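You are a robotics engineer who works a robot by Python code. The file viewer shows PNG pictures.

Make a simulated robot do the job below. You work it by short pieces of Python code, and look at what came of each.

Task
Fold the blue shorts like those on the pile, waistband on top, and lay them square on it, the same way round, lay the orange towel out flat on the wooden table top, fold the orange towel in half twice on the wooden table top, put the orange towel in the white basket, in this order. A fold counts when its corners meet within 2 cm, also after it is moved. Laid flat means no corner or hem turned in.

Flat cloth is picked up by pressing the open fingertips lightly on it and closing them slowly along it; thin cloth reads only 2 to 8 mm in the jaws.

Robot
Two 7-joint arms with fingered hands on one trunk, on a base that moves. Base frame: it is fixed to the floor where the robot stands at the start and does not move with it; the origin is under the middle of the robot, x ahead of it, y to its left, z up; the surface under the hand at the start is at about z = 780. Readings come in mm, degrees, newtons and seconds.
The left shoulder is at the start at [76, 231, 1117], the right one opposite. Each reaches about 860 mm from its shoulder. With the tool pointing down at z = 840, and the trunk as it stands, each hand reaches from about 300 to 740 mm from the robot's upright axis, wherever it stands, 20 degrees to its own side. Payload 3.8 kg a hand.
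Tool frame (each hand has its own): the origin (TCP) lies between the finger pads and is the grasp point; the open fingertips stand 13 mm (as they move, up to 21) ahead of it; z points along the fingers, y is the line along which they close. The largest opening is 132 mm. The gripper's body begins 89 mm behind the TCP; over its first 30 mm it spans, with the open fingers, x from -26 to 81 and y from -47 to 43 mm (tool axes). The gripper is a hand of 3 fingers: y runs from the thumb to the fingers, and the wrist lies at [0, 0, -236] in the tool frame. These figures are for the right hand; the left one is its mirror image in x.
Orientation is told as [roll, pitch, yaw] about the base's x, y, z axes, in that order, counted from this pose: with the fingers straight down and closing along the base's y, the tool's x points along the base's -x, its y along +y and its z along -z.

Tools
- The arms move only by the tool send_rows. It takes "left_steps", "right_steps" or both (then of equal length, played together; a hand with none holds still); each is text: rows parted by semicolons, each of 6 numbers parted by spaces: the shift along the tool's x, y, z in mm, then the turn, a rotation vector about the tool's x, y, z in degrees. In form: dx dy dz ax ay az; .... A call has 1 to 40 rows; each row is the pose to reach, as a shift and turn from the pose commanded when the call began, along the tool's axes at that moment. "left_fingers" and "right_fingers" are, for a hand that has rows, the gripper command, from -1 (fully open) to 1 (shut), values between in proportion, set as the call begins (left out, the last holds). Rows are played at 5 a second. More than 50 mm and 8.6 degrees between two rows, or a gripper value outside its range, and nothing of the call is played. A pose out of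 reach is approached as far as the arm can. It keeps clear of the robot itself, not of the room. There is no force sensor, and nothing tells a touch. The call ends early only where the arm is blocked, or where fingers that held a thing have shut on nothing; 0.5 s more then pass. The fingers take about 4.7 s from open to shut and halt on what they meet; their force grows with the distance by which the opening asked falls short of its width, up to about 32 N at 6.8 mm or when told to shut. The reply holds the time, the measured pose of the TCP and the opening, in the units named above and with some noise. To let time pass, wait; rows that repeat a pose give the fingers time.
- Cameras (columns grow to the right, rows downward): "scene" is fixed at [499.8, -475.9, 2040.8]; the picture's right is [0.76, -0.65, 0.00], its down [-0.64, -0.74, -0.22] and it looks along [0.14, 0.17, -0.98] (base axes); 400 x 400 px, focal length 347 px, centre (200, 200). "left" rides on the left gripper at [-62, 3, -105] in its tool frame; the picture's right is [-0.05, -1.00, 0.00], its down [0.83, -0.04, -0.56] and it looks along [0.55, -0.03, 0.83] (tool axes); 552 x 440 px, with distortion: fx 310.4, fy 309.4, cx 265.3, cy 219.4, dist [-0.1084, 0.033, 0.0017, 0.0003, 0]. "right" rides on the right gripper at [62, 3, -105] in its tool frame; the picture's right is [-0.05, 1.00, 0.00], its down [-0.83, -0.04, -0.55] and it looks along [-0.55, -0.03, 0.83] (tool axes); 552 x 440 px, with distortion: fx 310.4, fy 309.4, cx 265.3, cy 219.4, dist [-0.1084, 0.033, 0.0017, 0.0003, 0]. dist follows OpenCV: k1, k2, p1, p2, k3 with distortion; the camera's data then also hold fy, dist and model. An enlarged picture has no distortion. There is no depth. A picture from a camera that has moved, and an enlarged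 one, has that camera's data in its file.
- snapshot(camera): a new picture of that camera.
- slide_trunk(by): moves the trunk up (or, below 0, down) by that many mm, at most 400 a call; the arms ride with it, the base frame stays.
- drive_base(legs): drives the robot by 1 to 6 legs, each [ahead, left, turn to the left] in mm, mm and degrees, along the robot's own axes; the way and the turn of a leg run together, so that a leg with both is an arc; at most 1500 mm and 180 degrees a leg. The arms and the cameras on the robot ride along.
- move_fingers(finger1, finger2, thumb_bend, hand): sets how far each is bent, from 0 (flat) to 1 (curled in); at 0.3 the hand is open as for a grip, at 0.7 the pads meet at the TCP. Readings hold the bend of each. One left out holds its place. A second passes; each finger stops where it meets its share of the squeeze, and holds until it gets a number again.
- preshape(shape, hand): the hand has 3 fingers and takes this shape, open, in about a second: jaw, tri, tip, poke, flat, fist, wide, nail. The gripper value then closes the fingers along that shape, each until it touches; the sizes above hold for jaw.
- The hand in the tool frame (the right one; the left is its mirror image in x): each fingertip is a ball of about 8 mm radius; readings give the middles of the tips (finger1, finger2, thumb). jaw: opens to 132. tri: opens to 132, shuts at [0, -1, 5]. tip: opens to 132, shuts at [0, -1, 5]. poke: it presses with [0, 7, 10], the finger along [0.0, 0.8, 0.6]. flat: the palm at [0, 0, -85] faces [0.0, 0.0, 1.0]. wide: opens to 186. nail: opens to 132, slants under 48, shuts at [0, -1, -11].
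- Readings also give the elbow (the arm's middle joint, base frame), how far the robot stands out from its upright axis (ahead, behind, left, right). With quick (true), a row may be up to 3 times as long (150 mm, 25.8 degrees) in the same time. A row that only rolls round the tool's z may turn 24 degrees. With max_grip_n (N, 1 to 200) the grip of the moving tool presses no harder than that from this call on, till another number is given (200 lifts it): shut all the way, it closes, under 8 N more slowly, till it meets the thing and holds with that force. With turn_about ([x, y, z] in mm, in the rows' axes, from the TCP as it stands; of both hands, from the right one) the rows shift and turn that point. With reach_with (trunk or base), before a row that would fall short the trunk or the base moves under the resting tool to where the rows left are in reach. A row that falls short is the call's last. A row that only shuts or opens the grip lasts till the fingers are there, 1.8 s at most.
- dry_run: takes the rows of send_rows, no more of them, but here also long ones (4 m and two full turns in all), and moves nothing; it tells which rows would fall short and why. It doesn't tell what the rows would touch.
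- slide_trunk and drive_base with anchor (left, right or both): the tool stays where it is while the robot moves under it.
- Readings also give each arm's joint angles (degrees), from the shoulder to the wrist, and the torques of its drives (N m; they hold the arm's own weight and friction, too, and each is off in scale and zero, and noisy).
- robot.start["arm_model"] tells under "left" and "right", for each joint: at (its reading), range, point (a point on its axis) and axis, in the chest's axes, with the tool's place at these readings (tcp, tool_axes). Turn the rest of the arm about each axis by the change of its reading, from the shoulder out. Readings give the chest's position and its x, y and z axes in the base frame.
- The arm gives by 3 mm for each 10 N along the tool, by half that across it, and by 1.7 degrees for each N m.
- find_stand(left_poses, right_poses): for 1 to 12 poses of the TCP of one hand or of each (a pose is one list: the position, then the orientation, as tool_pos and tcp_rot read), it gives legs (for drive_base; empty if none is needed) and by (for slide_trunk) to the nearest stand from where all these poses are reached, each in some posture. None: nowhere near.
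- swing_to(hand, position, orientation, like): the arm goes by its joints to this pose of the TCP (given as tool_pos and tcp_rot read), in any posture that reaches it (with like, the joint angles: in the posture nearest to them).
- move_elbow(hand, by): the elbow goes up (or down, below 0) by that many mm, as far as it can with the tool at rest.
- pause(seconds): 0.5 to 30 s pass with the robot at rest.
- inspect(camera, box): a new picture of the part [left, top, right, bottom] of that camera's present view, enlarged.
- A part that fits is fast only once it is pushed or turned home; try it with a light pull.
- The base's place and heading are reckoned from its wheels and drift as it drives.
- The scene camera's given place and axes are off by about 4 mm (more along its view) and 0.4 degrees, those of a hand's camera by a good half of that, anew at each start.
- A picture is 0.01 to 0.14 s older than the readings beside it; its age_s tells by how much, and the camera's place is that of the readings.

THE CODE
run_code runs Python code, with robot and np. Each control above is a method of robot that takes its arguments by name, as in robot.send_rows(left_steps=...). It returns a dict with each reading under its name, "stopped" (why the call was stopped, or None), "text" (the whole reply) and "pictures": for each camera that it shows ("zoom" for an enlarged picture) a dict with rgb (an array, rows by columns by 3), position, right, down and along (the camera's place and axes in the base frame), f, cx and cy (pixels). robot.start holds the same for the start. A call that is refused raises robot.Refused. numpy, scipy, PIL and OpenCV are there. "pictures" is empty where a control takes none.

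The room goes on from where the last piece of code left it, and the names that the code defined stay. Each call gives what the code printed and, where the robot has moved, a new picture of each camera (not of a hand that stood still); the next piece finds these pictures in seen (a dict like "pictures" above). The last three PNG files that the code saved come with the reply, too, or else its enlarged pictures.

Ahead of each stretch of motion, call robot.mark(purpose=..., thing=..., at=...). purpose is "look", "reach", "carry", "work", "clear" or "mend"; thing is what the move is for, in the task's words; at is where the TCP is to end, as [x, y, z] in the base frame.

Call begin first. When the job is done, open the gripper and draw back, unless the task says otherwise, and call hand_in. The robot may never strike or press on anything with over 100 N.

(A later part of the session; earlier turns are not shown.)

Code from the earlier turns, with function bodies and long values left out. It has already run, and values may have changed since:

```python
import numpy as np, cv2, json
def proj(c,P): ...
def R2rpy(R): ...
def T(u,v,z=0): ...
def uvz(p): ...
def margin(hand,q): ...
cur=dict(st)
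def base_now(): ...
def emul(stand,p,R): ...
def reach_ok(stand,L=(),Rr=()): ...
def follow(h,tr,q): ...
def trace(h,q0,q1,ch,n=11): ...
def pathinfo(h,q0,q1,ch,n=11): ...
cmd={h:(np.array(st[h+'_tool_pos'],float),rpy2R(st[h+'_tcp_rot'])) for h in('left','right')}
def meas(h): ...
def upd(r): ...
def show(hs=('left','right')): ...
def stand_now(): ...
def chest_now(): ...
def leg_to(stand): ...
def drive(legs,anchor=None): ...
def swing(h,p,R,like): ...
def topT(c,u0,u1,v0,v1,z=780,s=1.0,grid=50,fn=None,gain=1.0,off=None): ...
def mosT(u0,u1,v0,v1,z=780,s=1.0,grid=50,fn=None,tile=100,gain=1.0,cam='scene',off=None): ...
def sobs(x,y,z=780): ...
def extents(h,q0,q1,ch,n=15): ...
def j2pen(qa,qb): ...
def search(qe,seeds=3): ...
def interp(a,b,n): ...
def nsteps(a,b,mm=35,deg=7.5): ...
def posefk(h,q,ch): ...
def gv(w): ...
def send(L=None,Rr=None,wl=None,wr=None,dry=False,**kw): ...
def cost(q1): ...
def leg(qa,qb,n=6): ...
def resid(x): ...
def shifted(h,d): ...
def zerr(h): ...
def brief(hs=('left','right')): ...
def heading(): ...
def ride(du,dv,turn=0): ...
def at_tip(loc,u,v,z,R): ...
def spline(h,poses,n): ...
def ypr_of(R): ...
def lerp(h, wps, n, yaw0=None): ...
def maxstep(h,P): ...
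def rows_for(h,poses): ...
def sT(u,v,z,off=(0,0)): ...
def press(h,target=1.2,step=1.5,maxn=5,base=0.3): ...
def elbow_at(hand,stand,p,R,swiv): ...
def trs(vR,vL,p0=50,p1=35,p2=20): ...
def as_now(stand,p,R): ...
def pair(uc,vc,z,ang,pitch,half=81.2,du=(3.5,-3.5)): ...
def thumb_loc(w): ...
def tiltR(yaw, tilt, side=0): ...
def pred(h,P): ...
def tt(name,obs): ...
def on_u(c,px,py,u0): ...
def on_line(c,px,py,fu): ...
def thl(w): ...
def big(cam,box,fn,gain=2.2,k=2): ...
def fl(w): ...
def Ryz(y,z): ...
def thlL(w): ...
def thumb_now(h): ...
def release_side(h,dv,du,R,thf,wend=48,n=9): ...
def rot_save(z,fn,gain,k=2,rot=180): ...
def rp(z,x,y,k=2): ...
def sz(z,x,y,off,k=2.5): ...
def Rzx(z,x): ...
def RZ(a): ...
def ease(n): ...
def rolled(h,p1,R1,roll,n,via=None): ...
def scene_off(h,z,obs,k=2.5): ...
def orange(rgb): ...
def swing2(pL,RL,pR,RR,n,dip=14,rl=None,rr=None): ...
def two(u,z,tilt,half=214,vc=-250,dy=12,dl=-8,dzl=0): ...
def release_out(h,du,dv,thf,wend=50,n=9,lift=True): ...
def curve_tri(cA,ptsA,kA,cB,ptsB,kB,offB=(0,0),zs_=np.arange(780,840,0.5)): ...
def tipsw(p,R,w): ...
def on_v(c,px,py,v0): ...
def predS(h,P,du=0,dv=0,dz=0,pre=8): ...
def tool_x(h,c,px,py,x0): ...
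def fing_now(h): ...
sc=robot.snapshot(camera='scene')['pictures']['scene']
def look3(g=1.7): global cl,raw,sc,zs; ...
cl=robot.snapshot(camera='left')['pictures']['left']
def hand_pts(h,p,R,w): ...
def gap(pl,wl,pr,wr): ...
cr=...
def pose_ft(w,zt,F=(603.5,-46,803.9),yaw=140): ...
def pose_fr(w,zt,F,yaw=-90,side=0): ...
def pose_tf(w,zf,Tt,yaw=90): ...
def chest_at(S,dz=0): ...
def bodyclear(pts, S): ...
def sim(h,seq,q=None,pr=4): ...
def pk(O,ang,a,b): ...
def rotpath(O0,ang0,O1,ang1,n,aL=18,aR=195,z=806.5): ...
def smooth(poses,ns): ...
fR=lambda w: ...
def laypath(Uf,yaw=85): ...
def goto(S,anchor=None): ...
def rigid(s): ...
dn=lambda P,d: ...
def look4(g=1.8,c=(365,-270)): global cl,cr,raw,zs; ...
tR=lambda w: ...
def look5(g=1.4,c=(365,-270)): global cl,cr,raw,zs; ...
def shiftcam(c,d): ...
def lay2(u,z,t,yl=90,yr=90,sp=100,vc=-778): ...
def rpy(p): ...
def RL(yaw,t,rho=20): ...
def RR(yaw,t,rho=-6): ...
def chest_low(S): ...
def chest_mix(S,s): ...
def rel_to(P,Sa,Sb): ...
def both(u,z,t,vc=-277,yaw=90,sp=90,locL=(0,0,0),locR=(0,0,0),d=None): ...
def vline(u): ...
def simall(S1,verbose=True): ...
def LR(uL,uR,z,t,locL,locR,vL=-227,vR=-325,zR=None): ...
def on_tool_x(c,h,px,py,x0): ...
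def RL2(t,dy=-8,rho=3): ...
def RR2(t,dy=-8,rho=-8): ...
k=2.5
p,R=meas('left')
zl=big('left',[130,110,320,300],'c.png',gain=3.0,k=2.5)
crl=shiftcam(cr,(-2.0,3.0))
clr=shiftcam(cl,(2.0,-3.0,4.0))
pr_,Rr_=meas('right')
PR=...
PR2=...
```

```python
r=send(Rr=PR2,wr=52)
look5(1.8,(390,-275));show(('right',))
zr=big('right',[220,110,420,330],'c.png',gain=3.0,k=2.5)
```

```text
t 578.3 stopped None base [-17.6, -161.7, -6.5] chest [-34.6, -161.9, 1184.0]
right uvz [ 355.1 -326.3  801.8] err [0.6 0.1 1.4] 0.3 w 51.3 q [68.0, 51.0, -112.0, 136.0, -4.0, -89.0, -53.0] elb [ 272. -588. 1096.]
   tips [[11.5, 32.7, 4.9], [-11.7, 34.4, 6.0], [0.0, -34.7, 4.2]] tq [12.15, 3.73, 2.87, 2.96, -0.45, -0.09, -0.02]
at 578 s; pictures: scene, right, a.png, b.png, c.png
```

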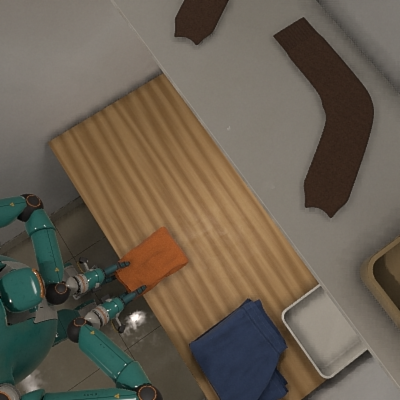

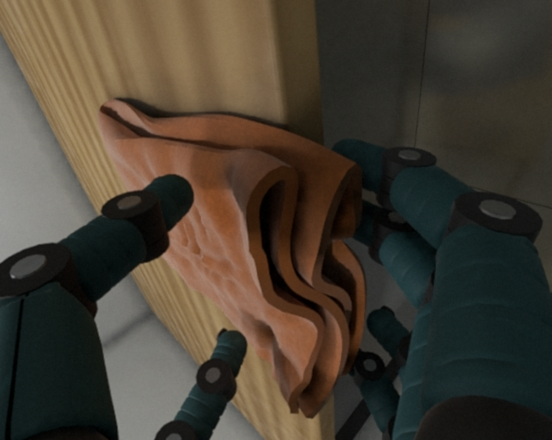

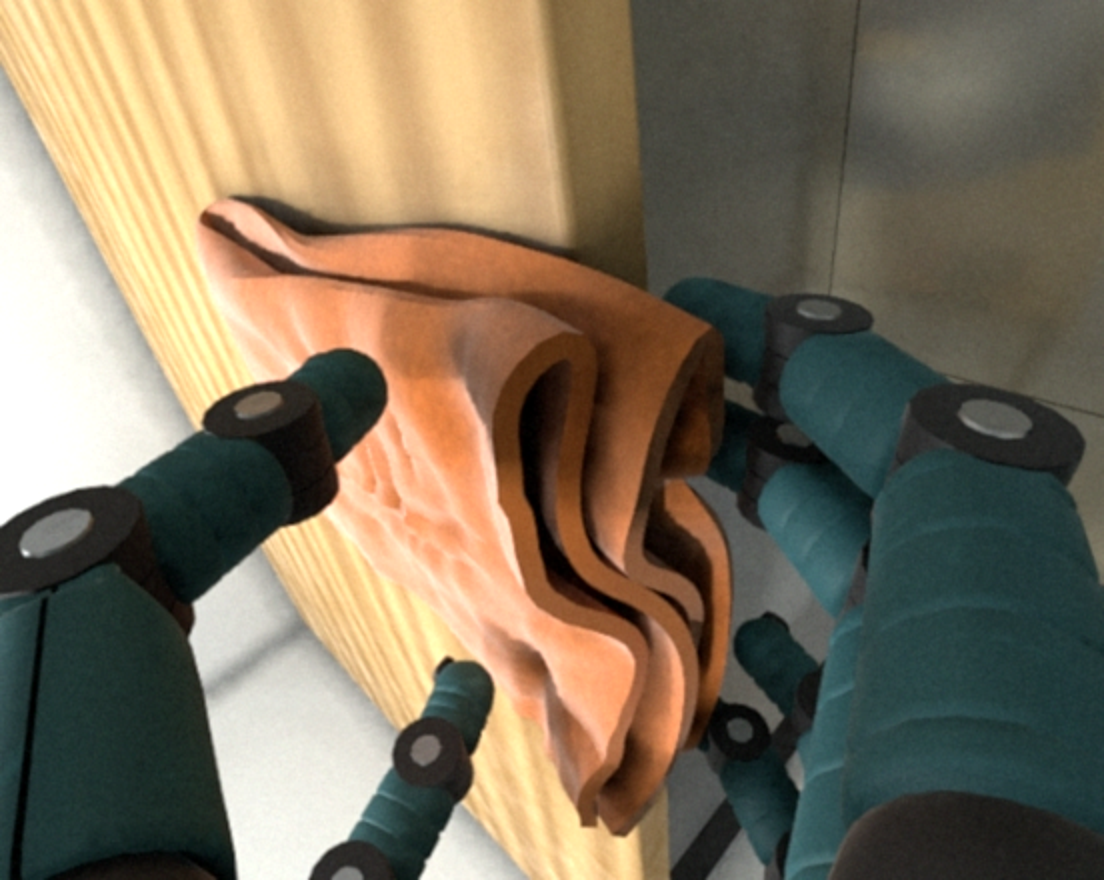

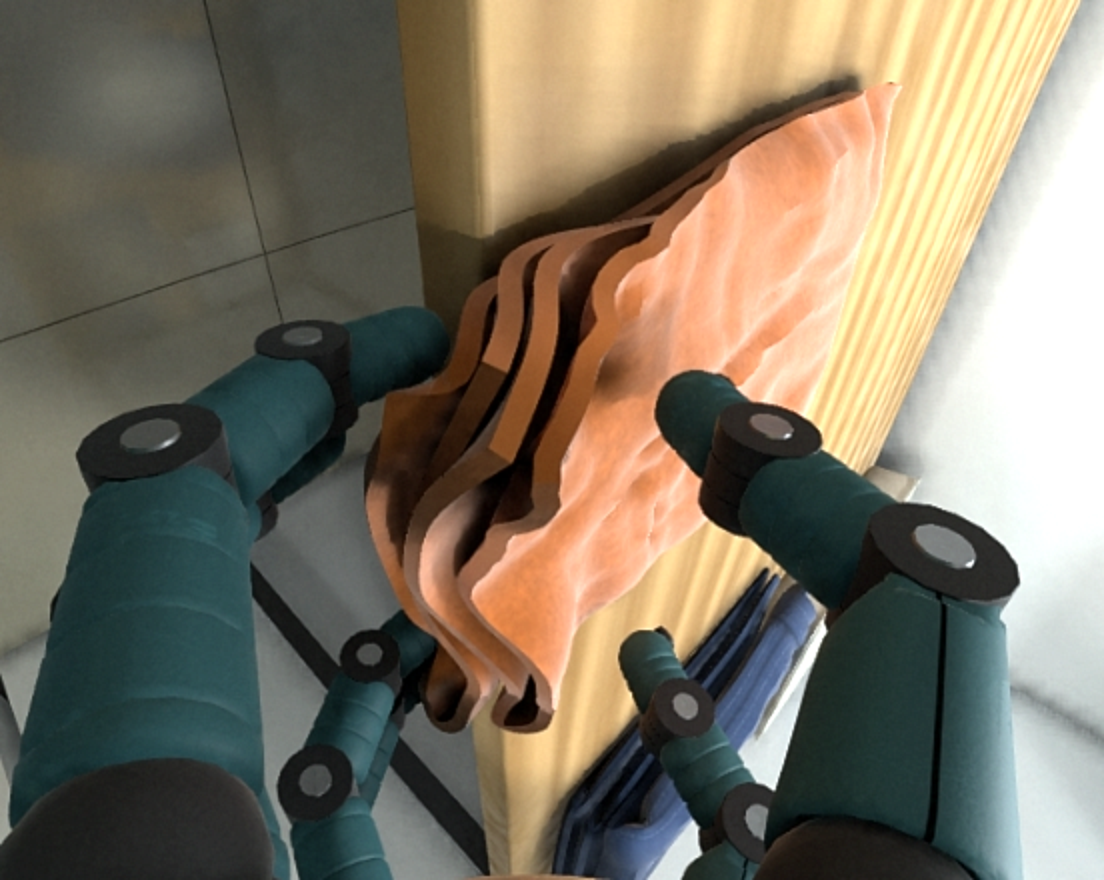

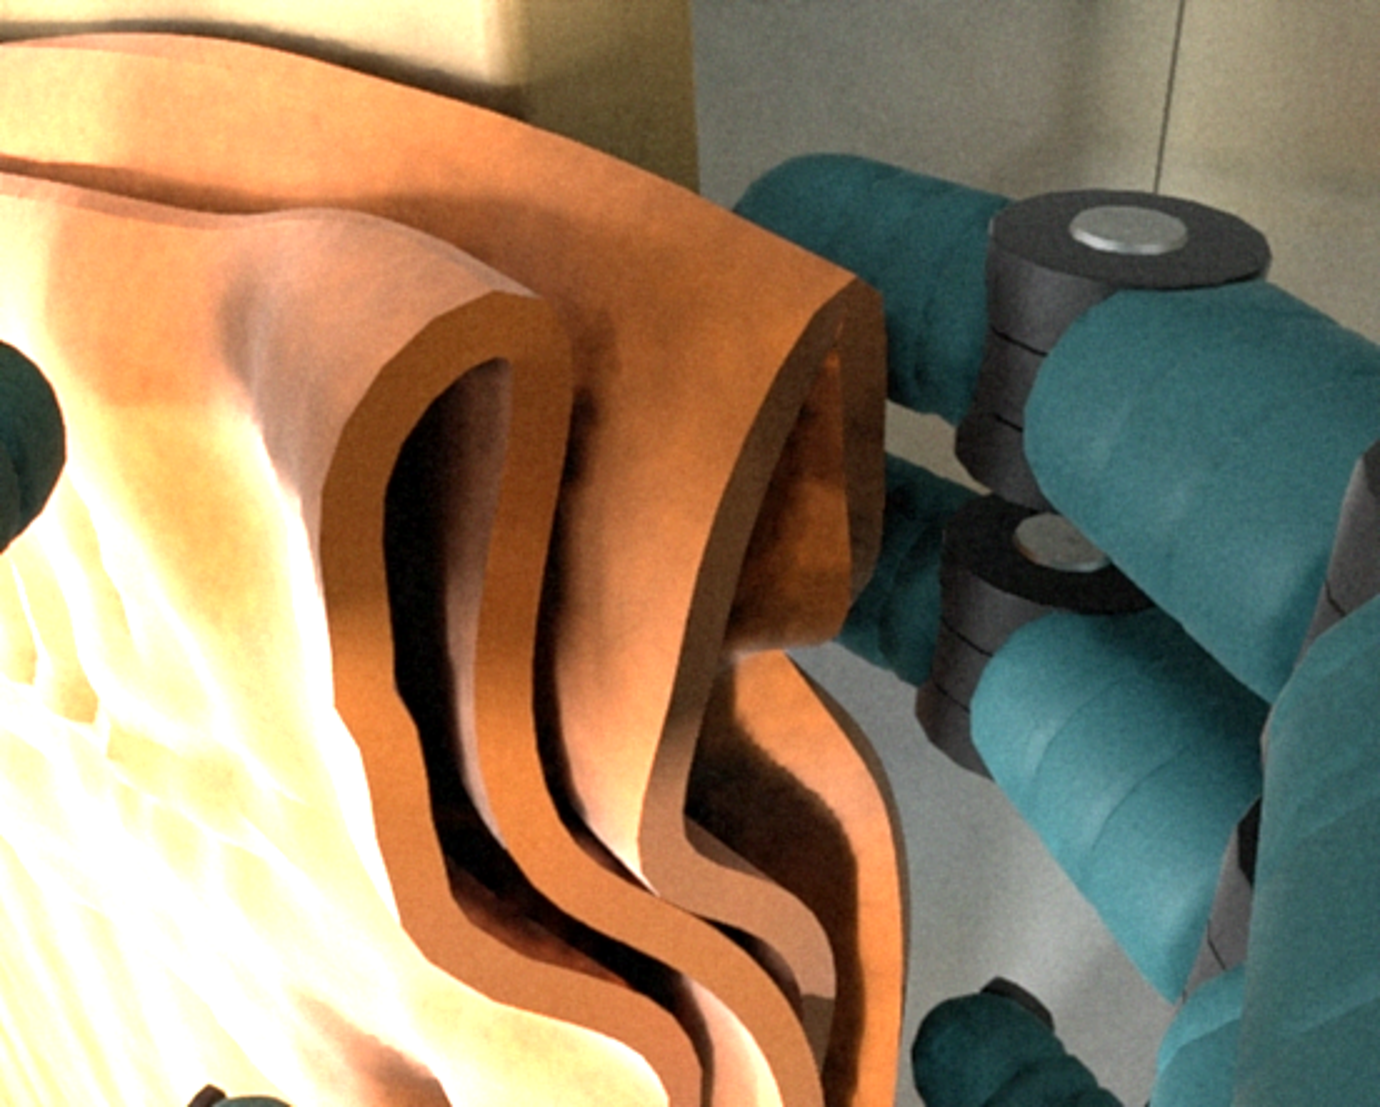

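```python
pr_,Rr_=meas('right');tips=[pr_+Rr_@np.array(t_) for t_ in cur['right_fingertips']];print([uvz(t_).round(1).tolist() for t_ in tips])
zl2=big('left',[160,280,330,390],'b.png',gain=3.0,k=2.5)
print('thumb in left cam',np.array(proj(zl2,tips[2]))*k,[np.array(proj(zl2,t_))*k for t_ in tips[:2]])
for v in (-346,-350,-354): print(v,'low fold',on_v(zr,865/k,280/k,v),'up fold',on_v(zr,525/k,295/k,v+5))
for (x,y),vs in [((865,420),(-340,-335,-330)),((865,560),(-330,-325,-320)),((838,635),(-322,-316,-310)),((740,650),(-315,-308,-300)),((790,660),(-305,-295,-285))]:
    print((x,y),[on_v(zr,x/k,y/k,v) for v in vs])
print(uvz(cr['position']).round())
```

```text
[[335.9, -334.3, 773.7], [336.4, -311.0, 774.0], [381.9, -329.6, 824.0]]
thumb in left cam [1403.21408938  482.17992317] [array([545.81770823, 493.99036403]), array([527.10982402, 321.43533237])]
-346 low fold [323.0, -346.0, 789.0] up fold [348.0, -341.0, 795.0]
-350 low fold [319.0, -350.0, 796.0] up fold [342.0, -345.0, 800.0]
-354 low fold [315.0, -354.0, 802.0] up fold [337.0, -349.0, 806.0]
(865, 420) [[319.0, -340.0, 795.0], [323.0, -335.0, 788.0], [327.0, -330.0, 781.0]]
(865, 560) [[318.0, -330.0, 796.0], [321.0, -325.0, 790.0], [325.0, -320.0, 785.0]]
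(838, 635) [[320.0, -322.0, 795.0], [324.0, -316.0, 789.0], [328.0, -310.0, 783.0]]
(740, 650) [[330.0, -315.0, 794.0], [335.0, -308.0, 787.0], [341.0, -300.0, 780.0]]
(790, 660) [[333.0, -305.0, 783.0], [339.0, -295.0, 774.0], [346.0, -285.0, 764.0]]
[ 275. -392.  865.]
at 578 s; pictures: b.png
```

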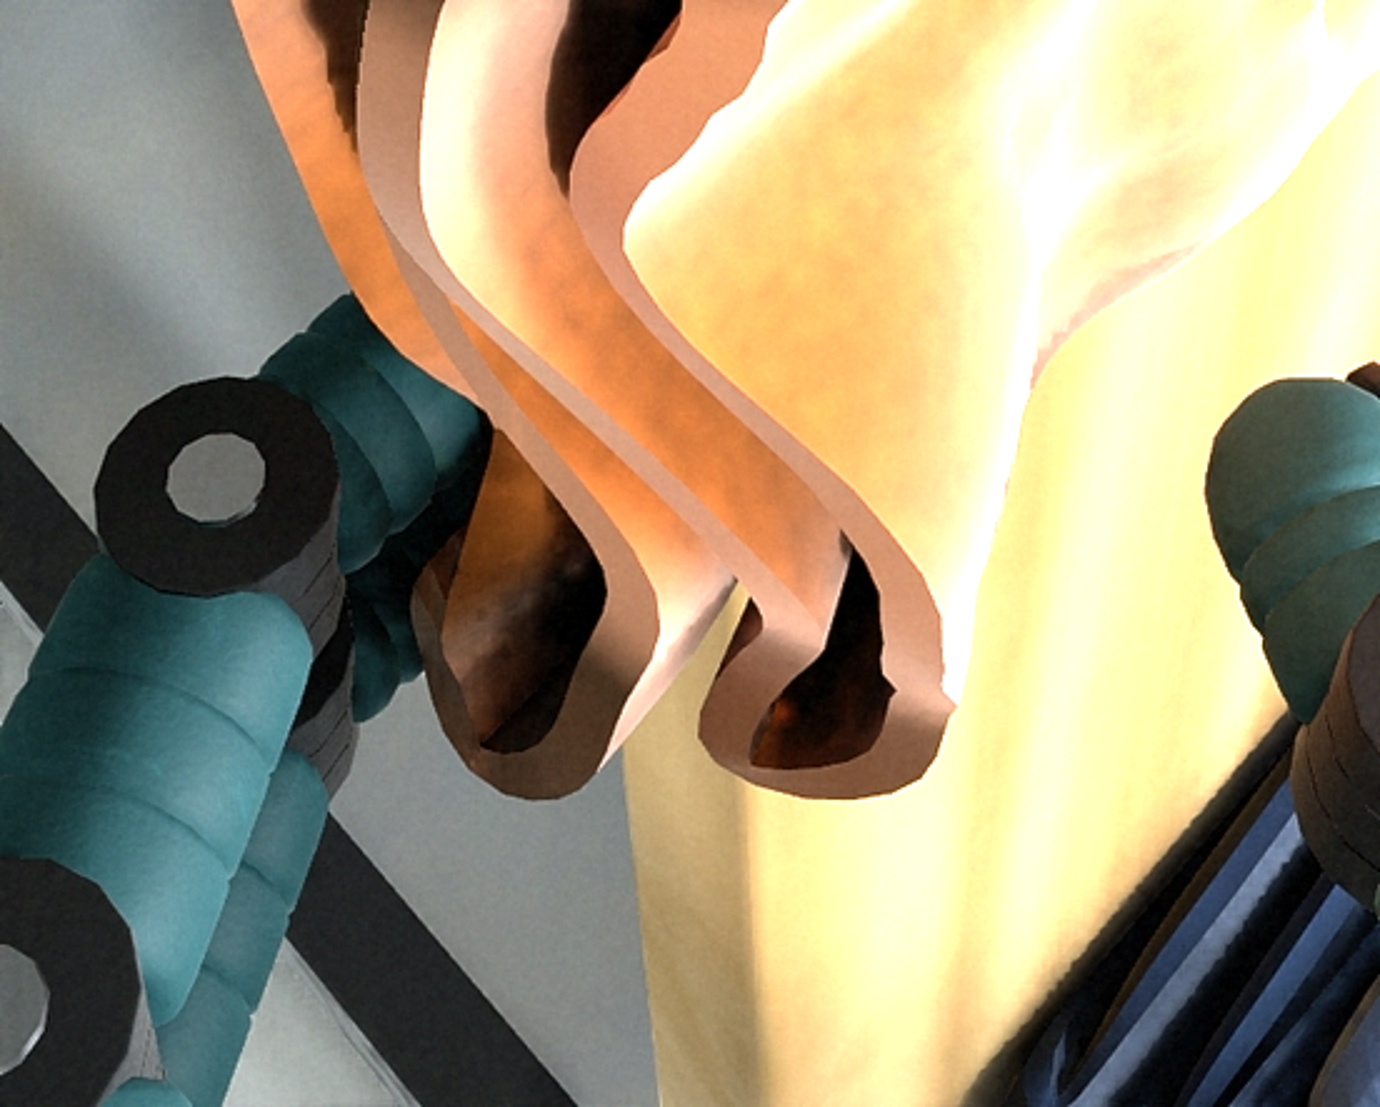

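```python
import inspect as _i
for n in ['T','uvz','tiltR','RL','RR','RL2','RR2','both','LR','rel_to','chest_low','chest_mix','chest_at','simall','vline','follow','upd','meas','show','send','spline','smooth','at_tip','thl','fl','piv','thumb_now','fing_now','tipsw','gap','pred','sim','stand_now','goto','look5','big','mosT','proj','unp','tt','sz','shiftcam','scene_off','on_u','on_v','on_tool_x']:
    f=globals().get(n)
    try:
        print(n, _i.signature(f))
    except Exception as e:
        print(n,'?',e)
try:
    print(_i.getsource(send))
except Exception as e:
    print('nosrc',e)
print(cur.keys())
show()
```

```text
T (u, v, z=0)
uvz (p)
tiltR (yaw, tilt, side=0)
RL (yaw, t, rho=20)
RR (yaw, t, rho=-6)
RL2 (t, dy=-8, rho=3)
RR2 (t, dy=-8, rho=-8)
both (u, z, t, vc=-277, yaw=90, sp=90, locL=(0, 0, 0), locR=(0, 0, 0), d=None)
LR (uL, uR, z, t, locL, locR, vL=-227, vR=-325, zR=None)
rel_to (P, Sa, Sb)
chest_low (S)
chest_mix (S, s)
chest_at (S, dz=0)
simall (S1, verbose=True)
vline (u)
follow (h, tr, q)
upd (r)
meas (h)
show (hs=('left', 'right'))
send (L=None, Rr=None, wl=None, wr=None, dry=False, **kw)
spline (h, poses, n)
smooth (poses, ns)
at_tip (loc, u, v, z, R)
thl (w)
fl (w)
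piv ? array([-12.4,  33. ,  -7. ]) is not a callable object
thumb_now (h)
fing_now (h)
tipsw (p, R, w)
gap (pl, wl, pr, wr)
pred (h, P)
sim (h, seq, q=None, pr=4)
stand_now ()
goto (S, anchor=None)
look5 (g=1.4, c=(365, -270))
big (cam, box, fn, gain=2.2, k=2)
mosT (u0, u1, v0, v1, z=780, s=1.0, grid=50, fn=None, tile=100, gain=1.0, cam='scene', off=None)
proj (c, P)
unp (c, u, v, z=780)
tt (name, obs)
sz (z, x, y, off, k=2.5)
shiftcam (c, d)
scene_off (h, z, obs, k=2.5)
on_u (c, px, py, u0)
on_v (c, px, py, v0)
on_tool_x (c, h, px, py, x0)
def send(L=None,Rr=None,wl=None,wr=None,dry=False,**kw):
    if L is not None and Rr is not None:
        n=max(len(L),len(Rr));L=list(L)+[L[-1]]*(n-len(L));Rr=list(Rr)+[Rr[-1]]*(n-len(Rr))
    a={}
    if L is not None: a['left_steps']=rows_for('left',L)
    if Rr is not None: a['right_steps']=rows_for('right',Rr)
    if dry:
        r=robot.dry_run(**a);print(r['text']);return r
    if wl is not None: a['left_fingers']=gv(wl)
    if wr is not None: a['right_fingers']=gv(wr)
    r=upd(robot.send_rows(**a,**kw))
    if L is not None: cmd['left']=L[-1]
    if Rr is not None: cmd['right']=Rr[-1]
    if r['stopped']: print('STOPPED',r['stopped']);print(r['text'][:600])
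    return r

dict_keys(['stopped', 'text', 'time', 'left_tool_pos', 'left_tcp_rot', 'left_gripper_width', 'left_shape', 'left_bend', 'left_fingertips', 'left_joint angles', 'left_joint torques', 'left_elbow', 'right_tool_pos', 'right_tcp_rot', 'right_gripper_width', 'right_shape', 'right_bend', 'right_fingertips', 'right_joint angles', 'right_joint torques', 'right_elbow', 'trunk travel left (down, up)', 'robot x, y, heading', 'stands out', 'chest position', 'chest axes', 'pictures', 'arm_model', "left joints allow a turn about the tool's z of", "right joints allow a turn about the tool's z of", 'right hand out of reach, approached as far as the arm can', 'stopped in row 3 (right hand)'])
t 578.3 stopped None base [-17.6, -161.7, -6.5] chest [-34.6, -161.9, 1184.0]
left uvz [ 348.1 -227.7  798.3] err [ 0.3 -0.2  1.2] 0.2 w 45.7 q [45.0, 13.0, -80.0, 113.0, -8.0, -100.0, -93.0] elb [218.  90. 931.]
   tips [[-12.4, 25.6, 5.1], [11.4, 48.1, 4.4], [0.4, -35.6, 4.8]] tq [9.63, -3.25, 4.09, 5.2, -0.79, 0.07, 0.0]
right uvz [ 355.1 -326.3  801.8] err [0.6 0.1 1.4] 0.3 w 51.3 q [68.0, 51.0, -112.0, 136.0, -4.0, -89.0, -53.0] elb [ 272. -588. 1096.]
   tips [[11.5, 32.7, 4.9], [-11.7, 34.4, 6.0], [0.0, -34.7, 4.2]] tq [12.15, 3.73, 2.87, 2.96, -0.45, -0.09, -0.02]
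at 578 s; pictures: none, as the robot has not moved
```

```python
look5()
```

```text
at 578 s; pictures: a.png, b.png, c.png
```

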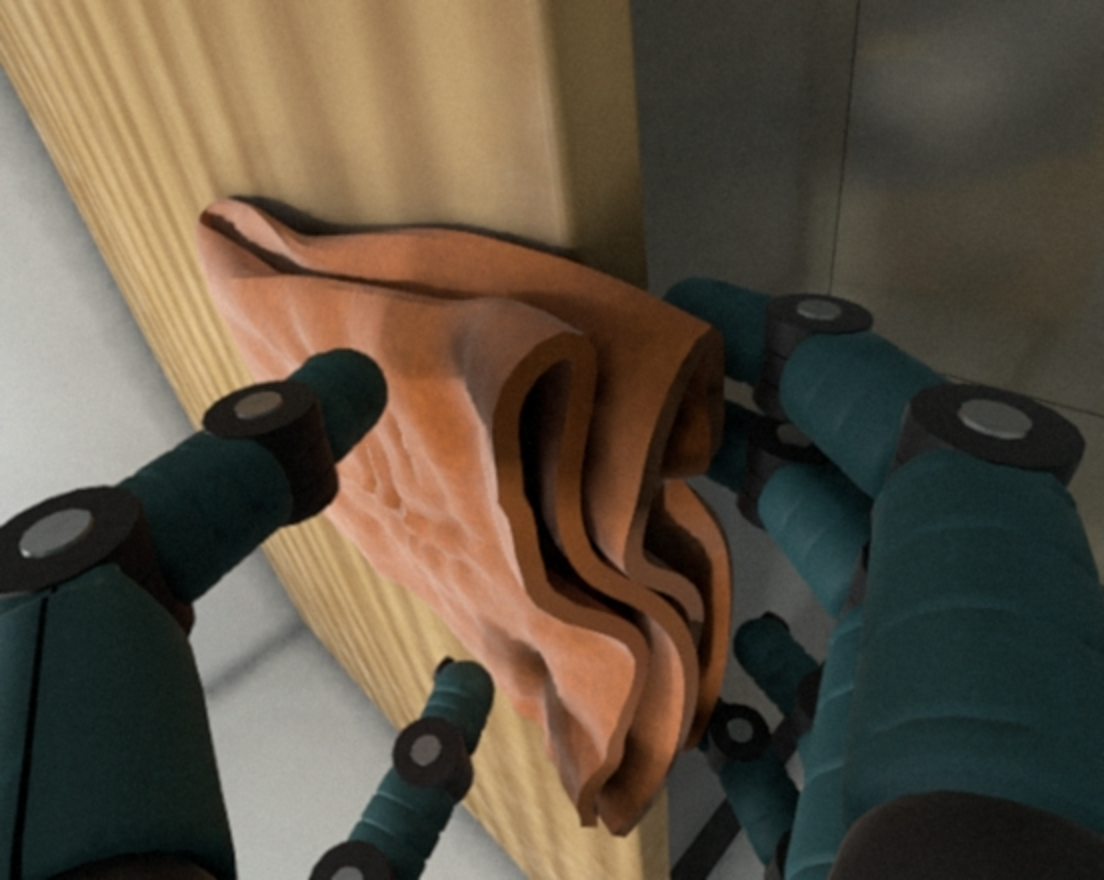

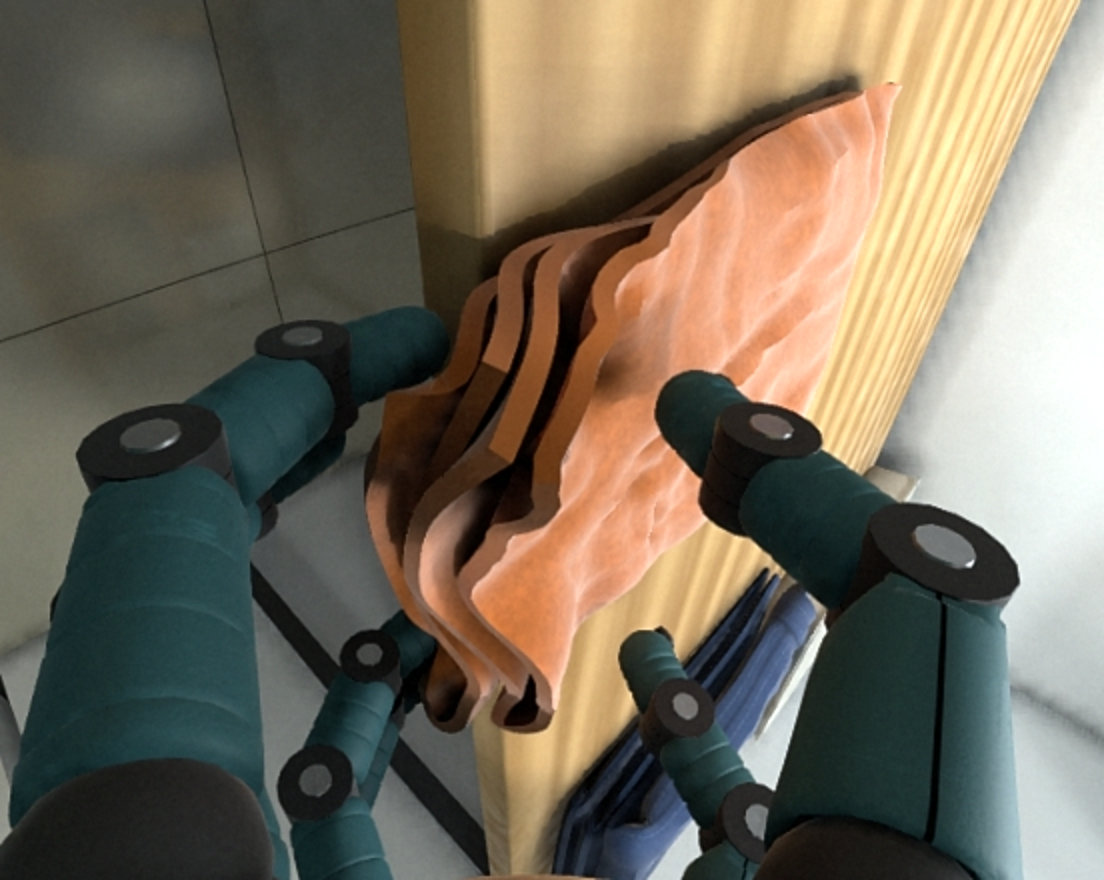

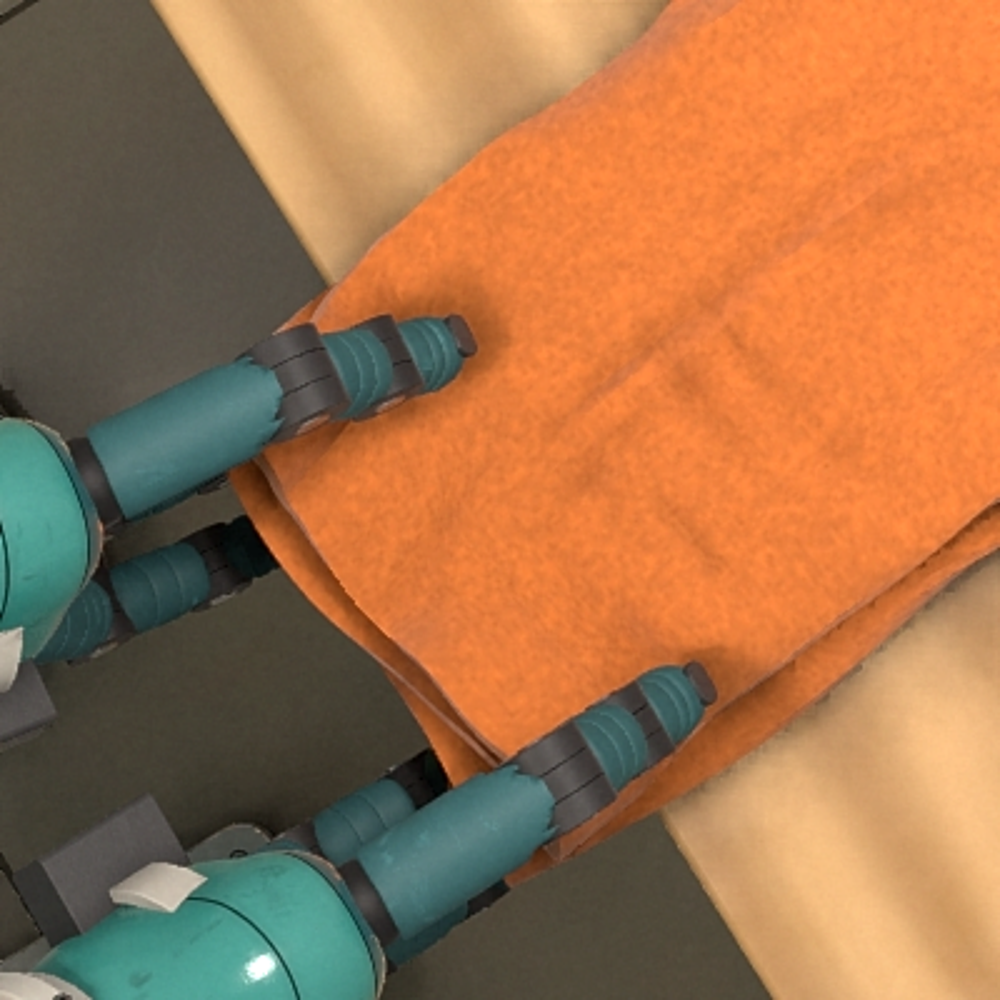

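```python
zr=big('right',[290,200,430,400],'a.png',gain=2.0,k=2)
zl=big('left',[120,130,290,300],'b.png',gain=2.4,k=2)
zr2=big('right',[280,120,420,260],'c.png',gain=2.2,k=2)
print(zr['rgb'].shape,zl['rgb'].shape)
for h in ('left','right'):
    p,R=meas(h)
    print(h,[uvz(p+R@np.array(t)).round(1).tolist() for t in cur[h+'_fingertips']],cur[h+'_bend'])
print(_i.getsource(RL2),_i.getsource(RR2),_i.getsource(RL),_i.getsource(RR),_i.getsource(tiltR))
```

```text
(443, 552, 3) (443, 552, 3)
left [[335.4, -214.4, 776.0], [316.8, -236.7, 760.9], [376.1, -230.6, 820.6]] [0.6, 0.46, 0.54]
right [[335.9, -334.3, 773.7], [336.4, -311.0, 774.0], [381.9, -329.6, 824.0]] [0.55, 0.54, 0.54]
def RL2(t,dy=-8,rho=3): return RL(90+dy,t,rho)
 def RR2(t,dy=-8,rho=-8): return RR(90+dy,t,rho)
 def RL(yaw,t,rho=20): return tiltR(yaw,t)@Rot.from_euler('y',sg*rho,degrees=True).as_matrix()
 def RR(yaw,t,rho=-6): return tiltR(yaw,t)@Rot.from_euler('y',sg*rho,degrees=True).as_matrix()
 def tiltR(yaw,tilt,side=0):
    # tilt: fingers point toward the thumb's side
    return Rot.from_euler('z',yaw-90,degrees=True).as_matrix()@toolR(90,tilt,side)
at 578 s; pictures: a.png, b.png, c.png
```

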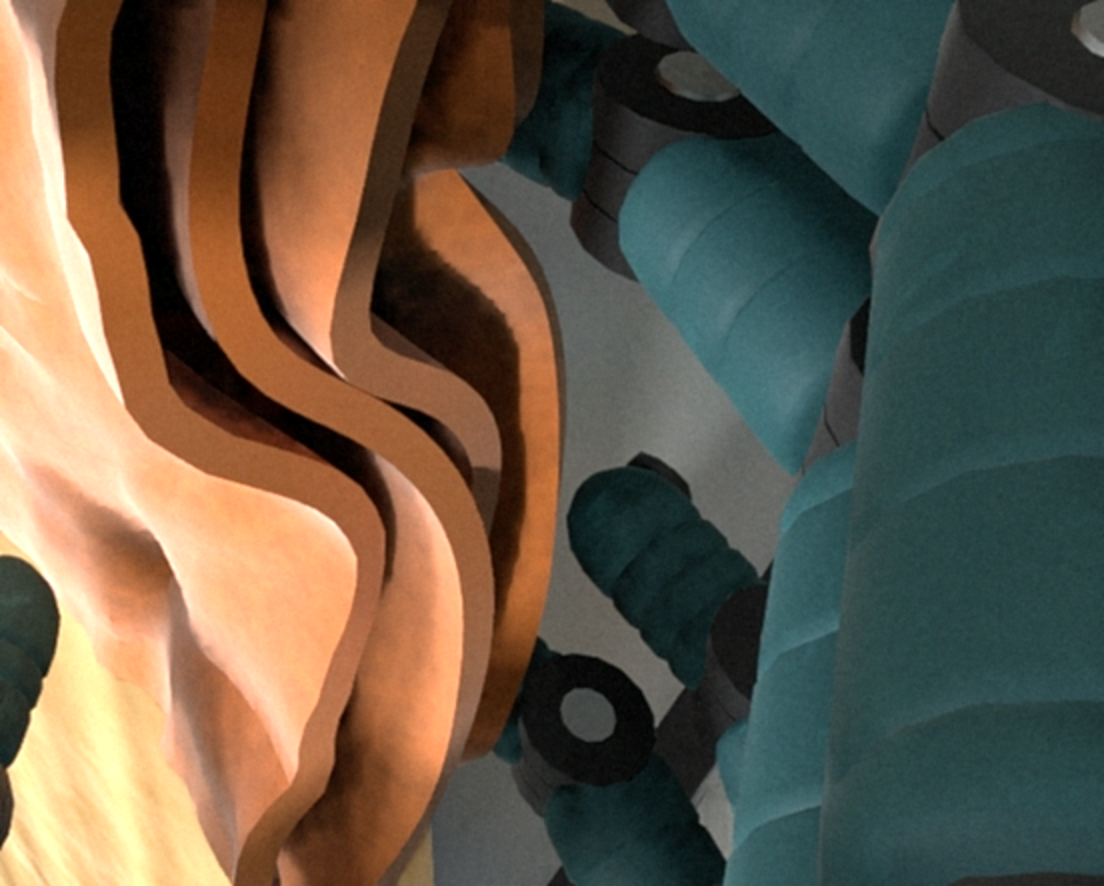

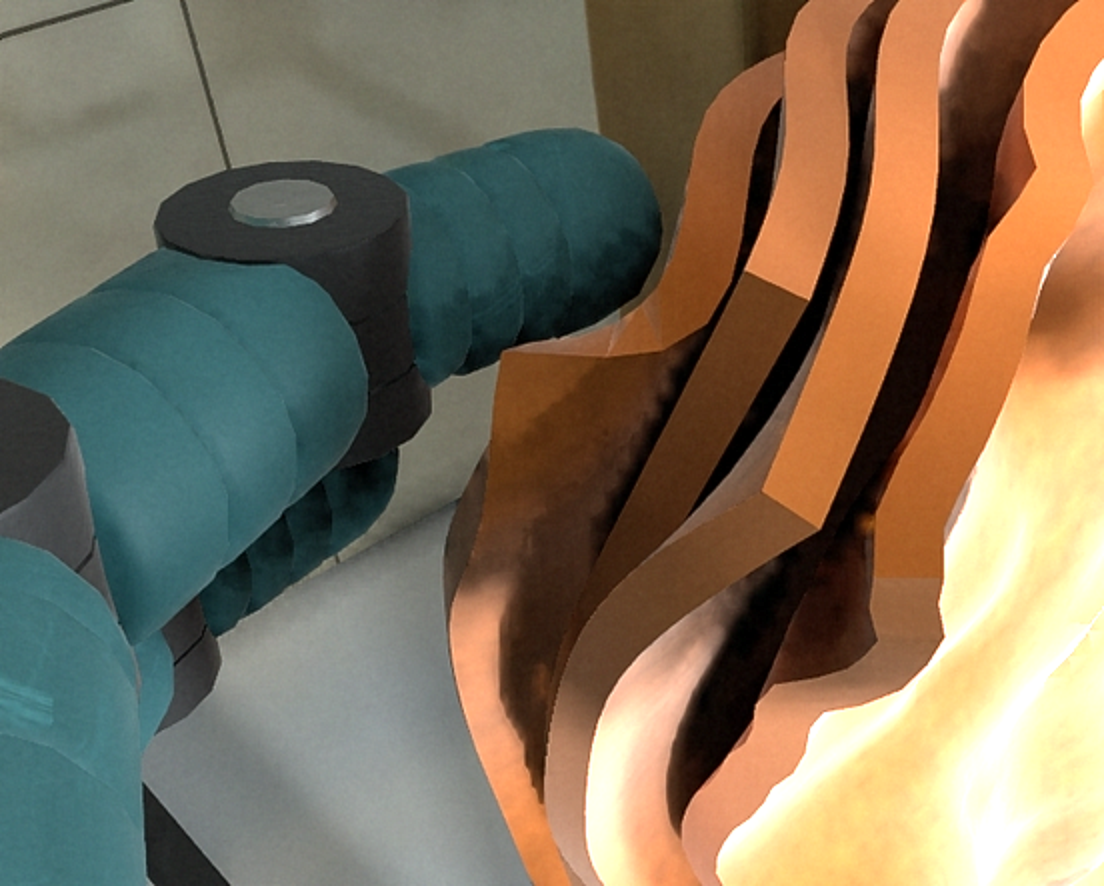

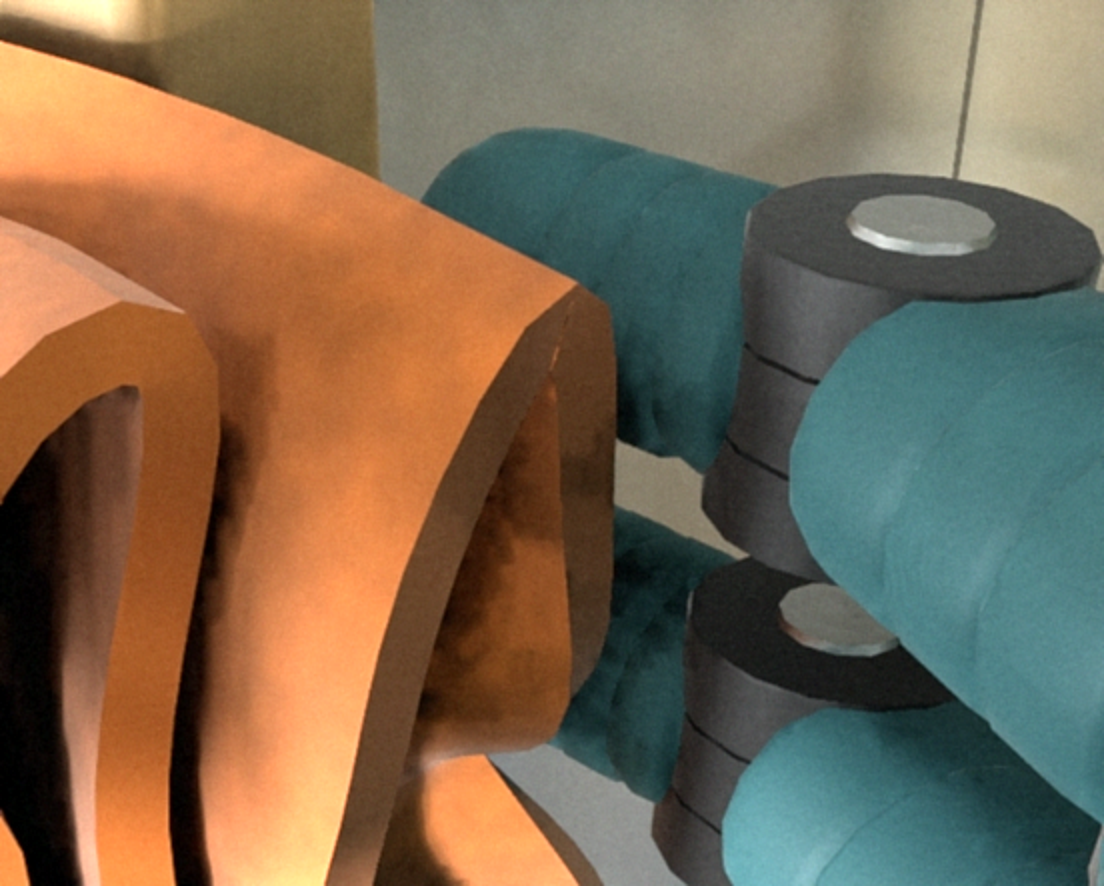

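```python
robot.mark(purpose='reach',thing='orange towel',at=cmd['left'][0].tolist())
r=upd(robot.move_fingers(finger2=0.605,hand='left'))
show(('left',))
p,R=meas('left');print([uvz(p+R@np.array(t)).round(1).tolist() for t in cur['left_fingertips']],cur['left_bend'])
zr=big('right',[290,200,430,400],'a.png',gain=2.0,k=2)
zl=big('left',[120,130,290,300],'b.png',gain=2.4,k=2)
x,y=proj(sc,T(345,-270,800));zs=big('scene',[x-34,y-34,x+34,y+34],'c.png',gain=1.7,k=2.5)
```

```text
t 579.6 stopped None base [-17.6, -161.7, -6.5] chest [-34.7, -161.9, 1184.0]
left uvz [ 348.  -227.7  798.3] err [ 0.2 -0.2  1.2] 0.2 w 45.7 q [45.0, 13.0, -80.0, 113.0, -8.0, -100.0, -93.0] elb [218.  90. 931.]
   tips [[-12.4, 25.6, 5.1], [11.7, 26.5, 4.9], [0.4, -35.6, 4.8]] tq [9.3, -3.07, 4.09, 5.35, -0.79, 0.03, 0.01]
[[335.3, -214.4, 776.0], [331.9, -238.2, 776.1], [376.0, -230.6, 820.6]] [0.6, 0.58, 0.54]
at 580 s; pictures: scene, a.png, b.png, c.png
```

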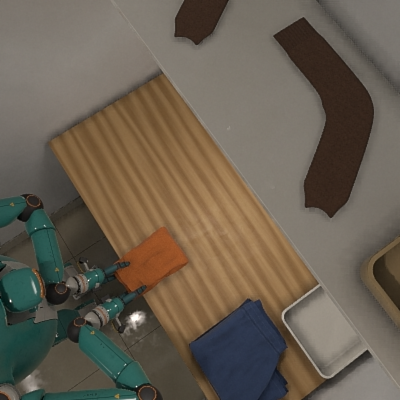

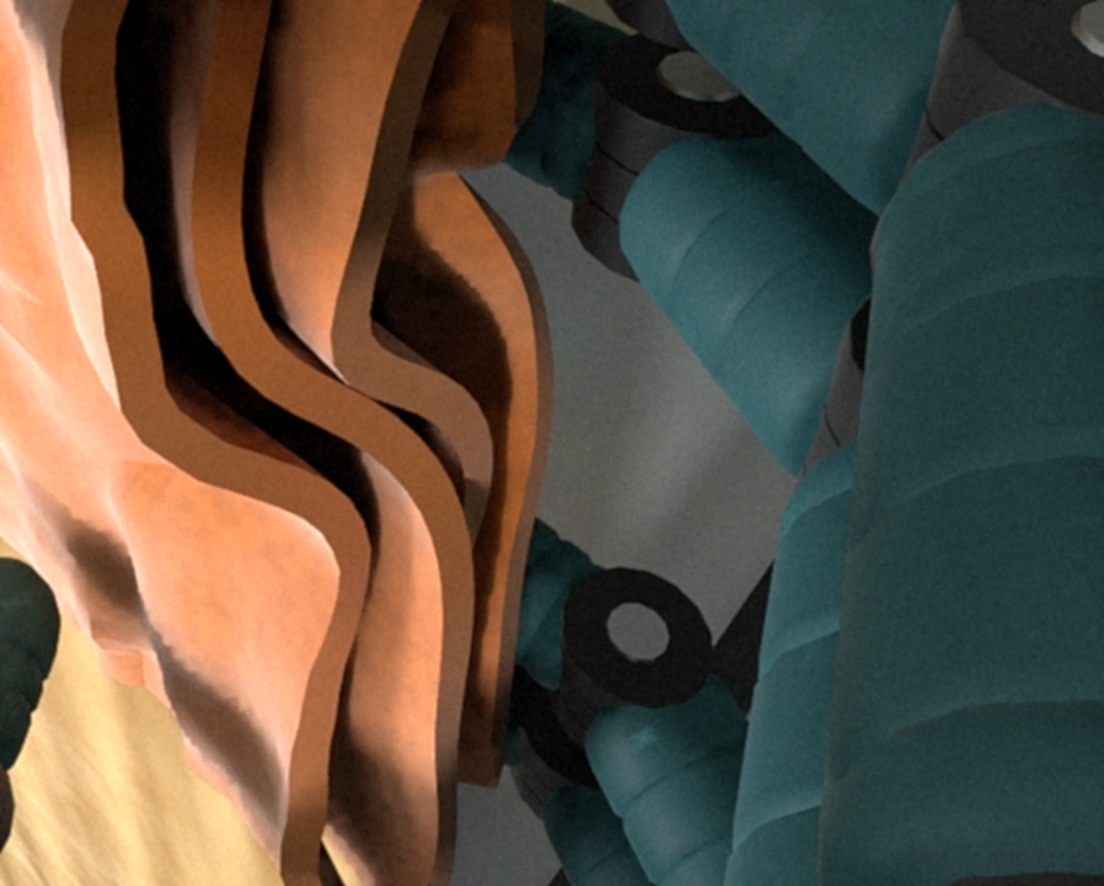

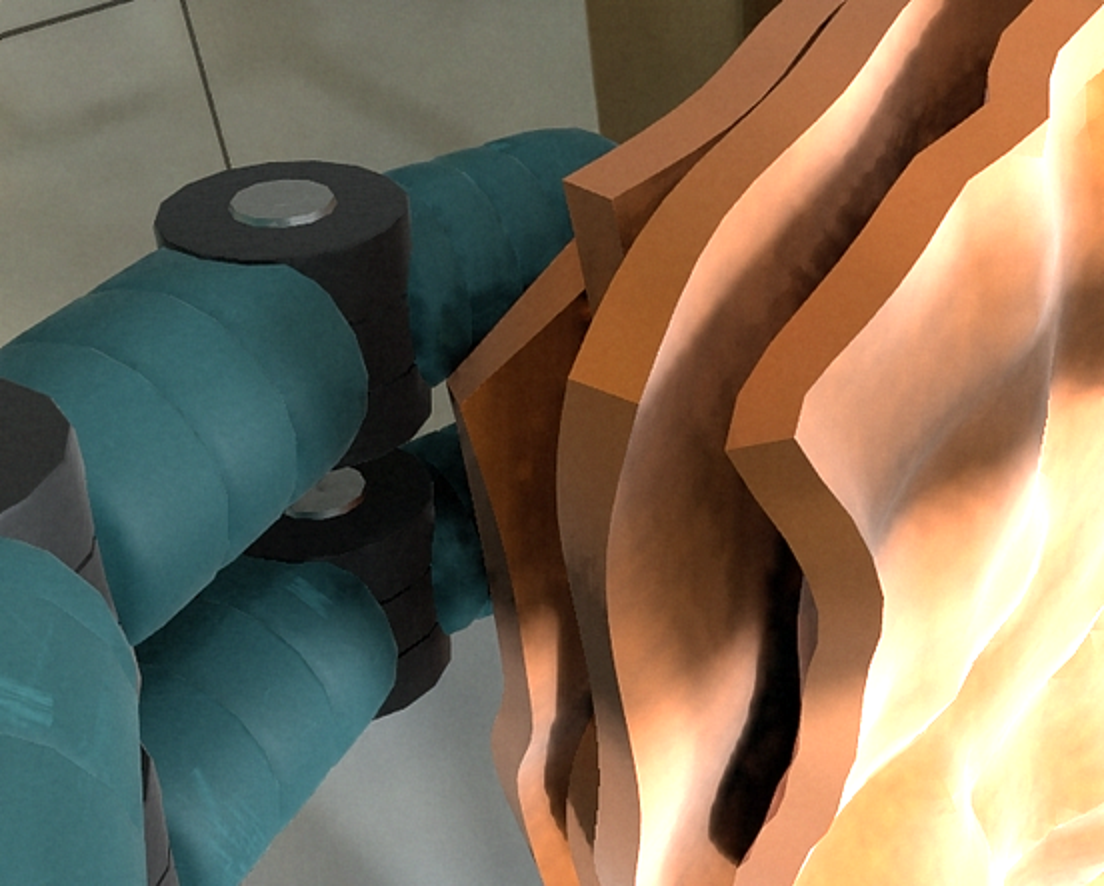

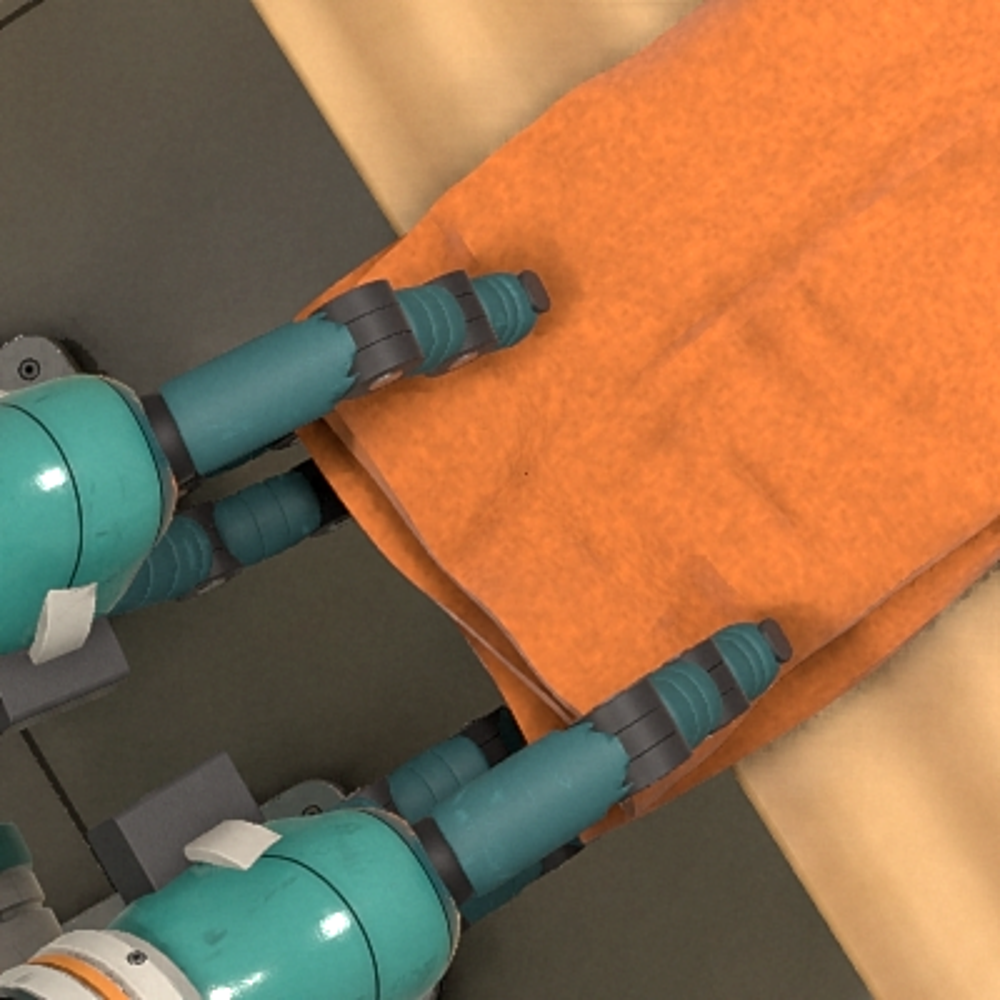

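```python
zr=big('right',[270,330,400,440],'a.png',gain=2.0,k=2)
zl2=big('left',[150,270,300,390],'b.png',gain=2.2,k=2)
zr2=big('right',[230,120,420,300],'c.png',gain=2.0,k=2)
```

```text
at 580 s; pictures: a.png, b.png, c.png
```

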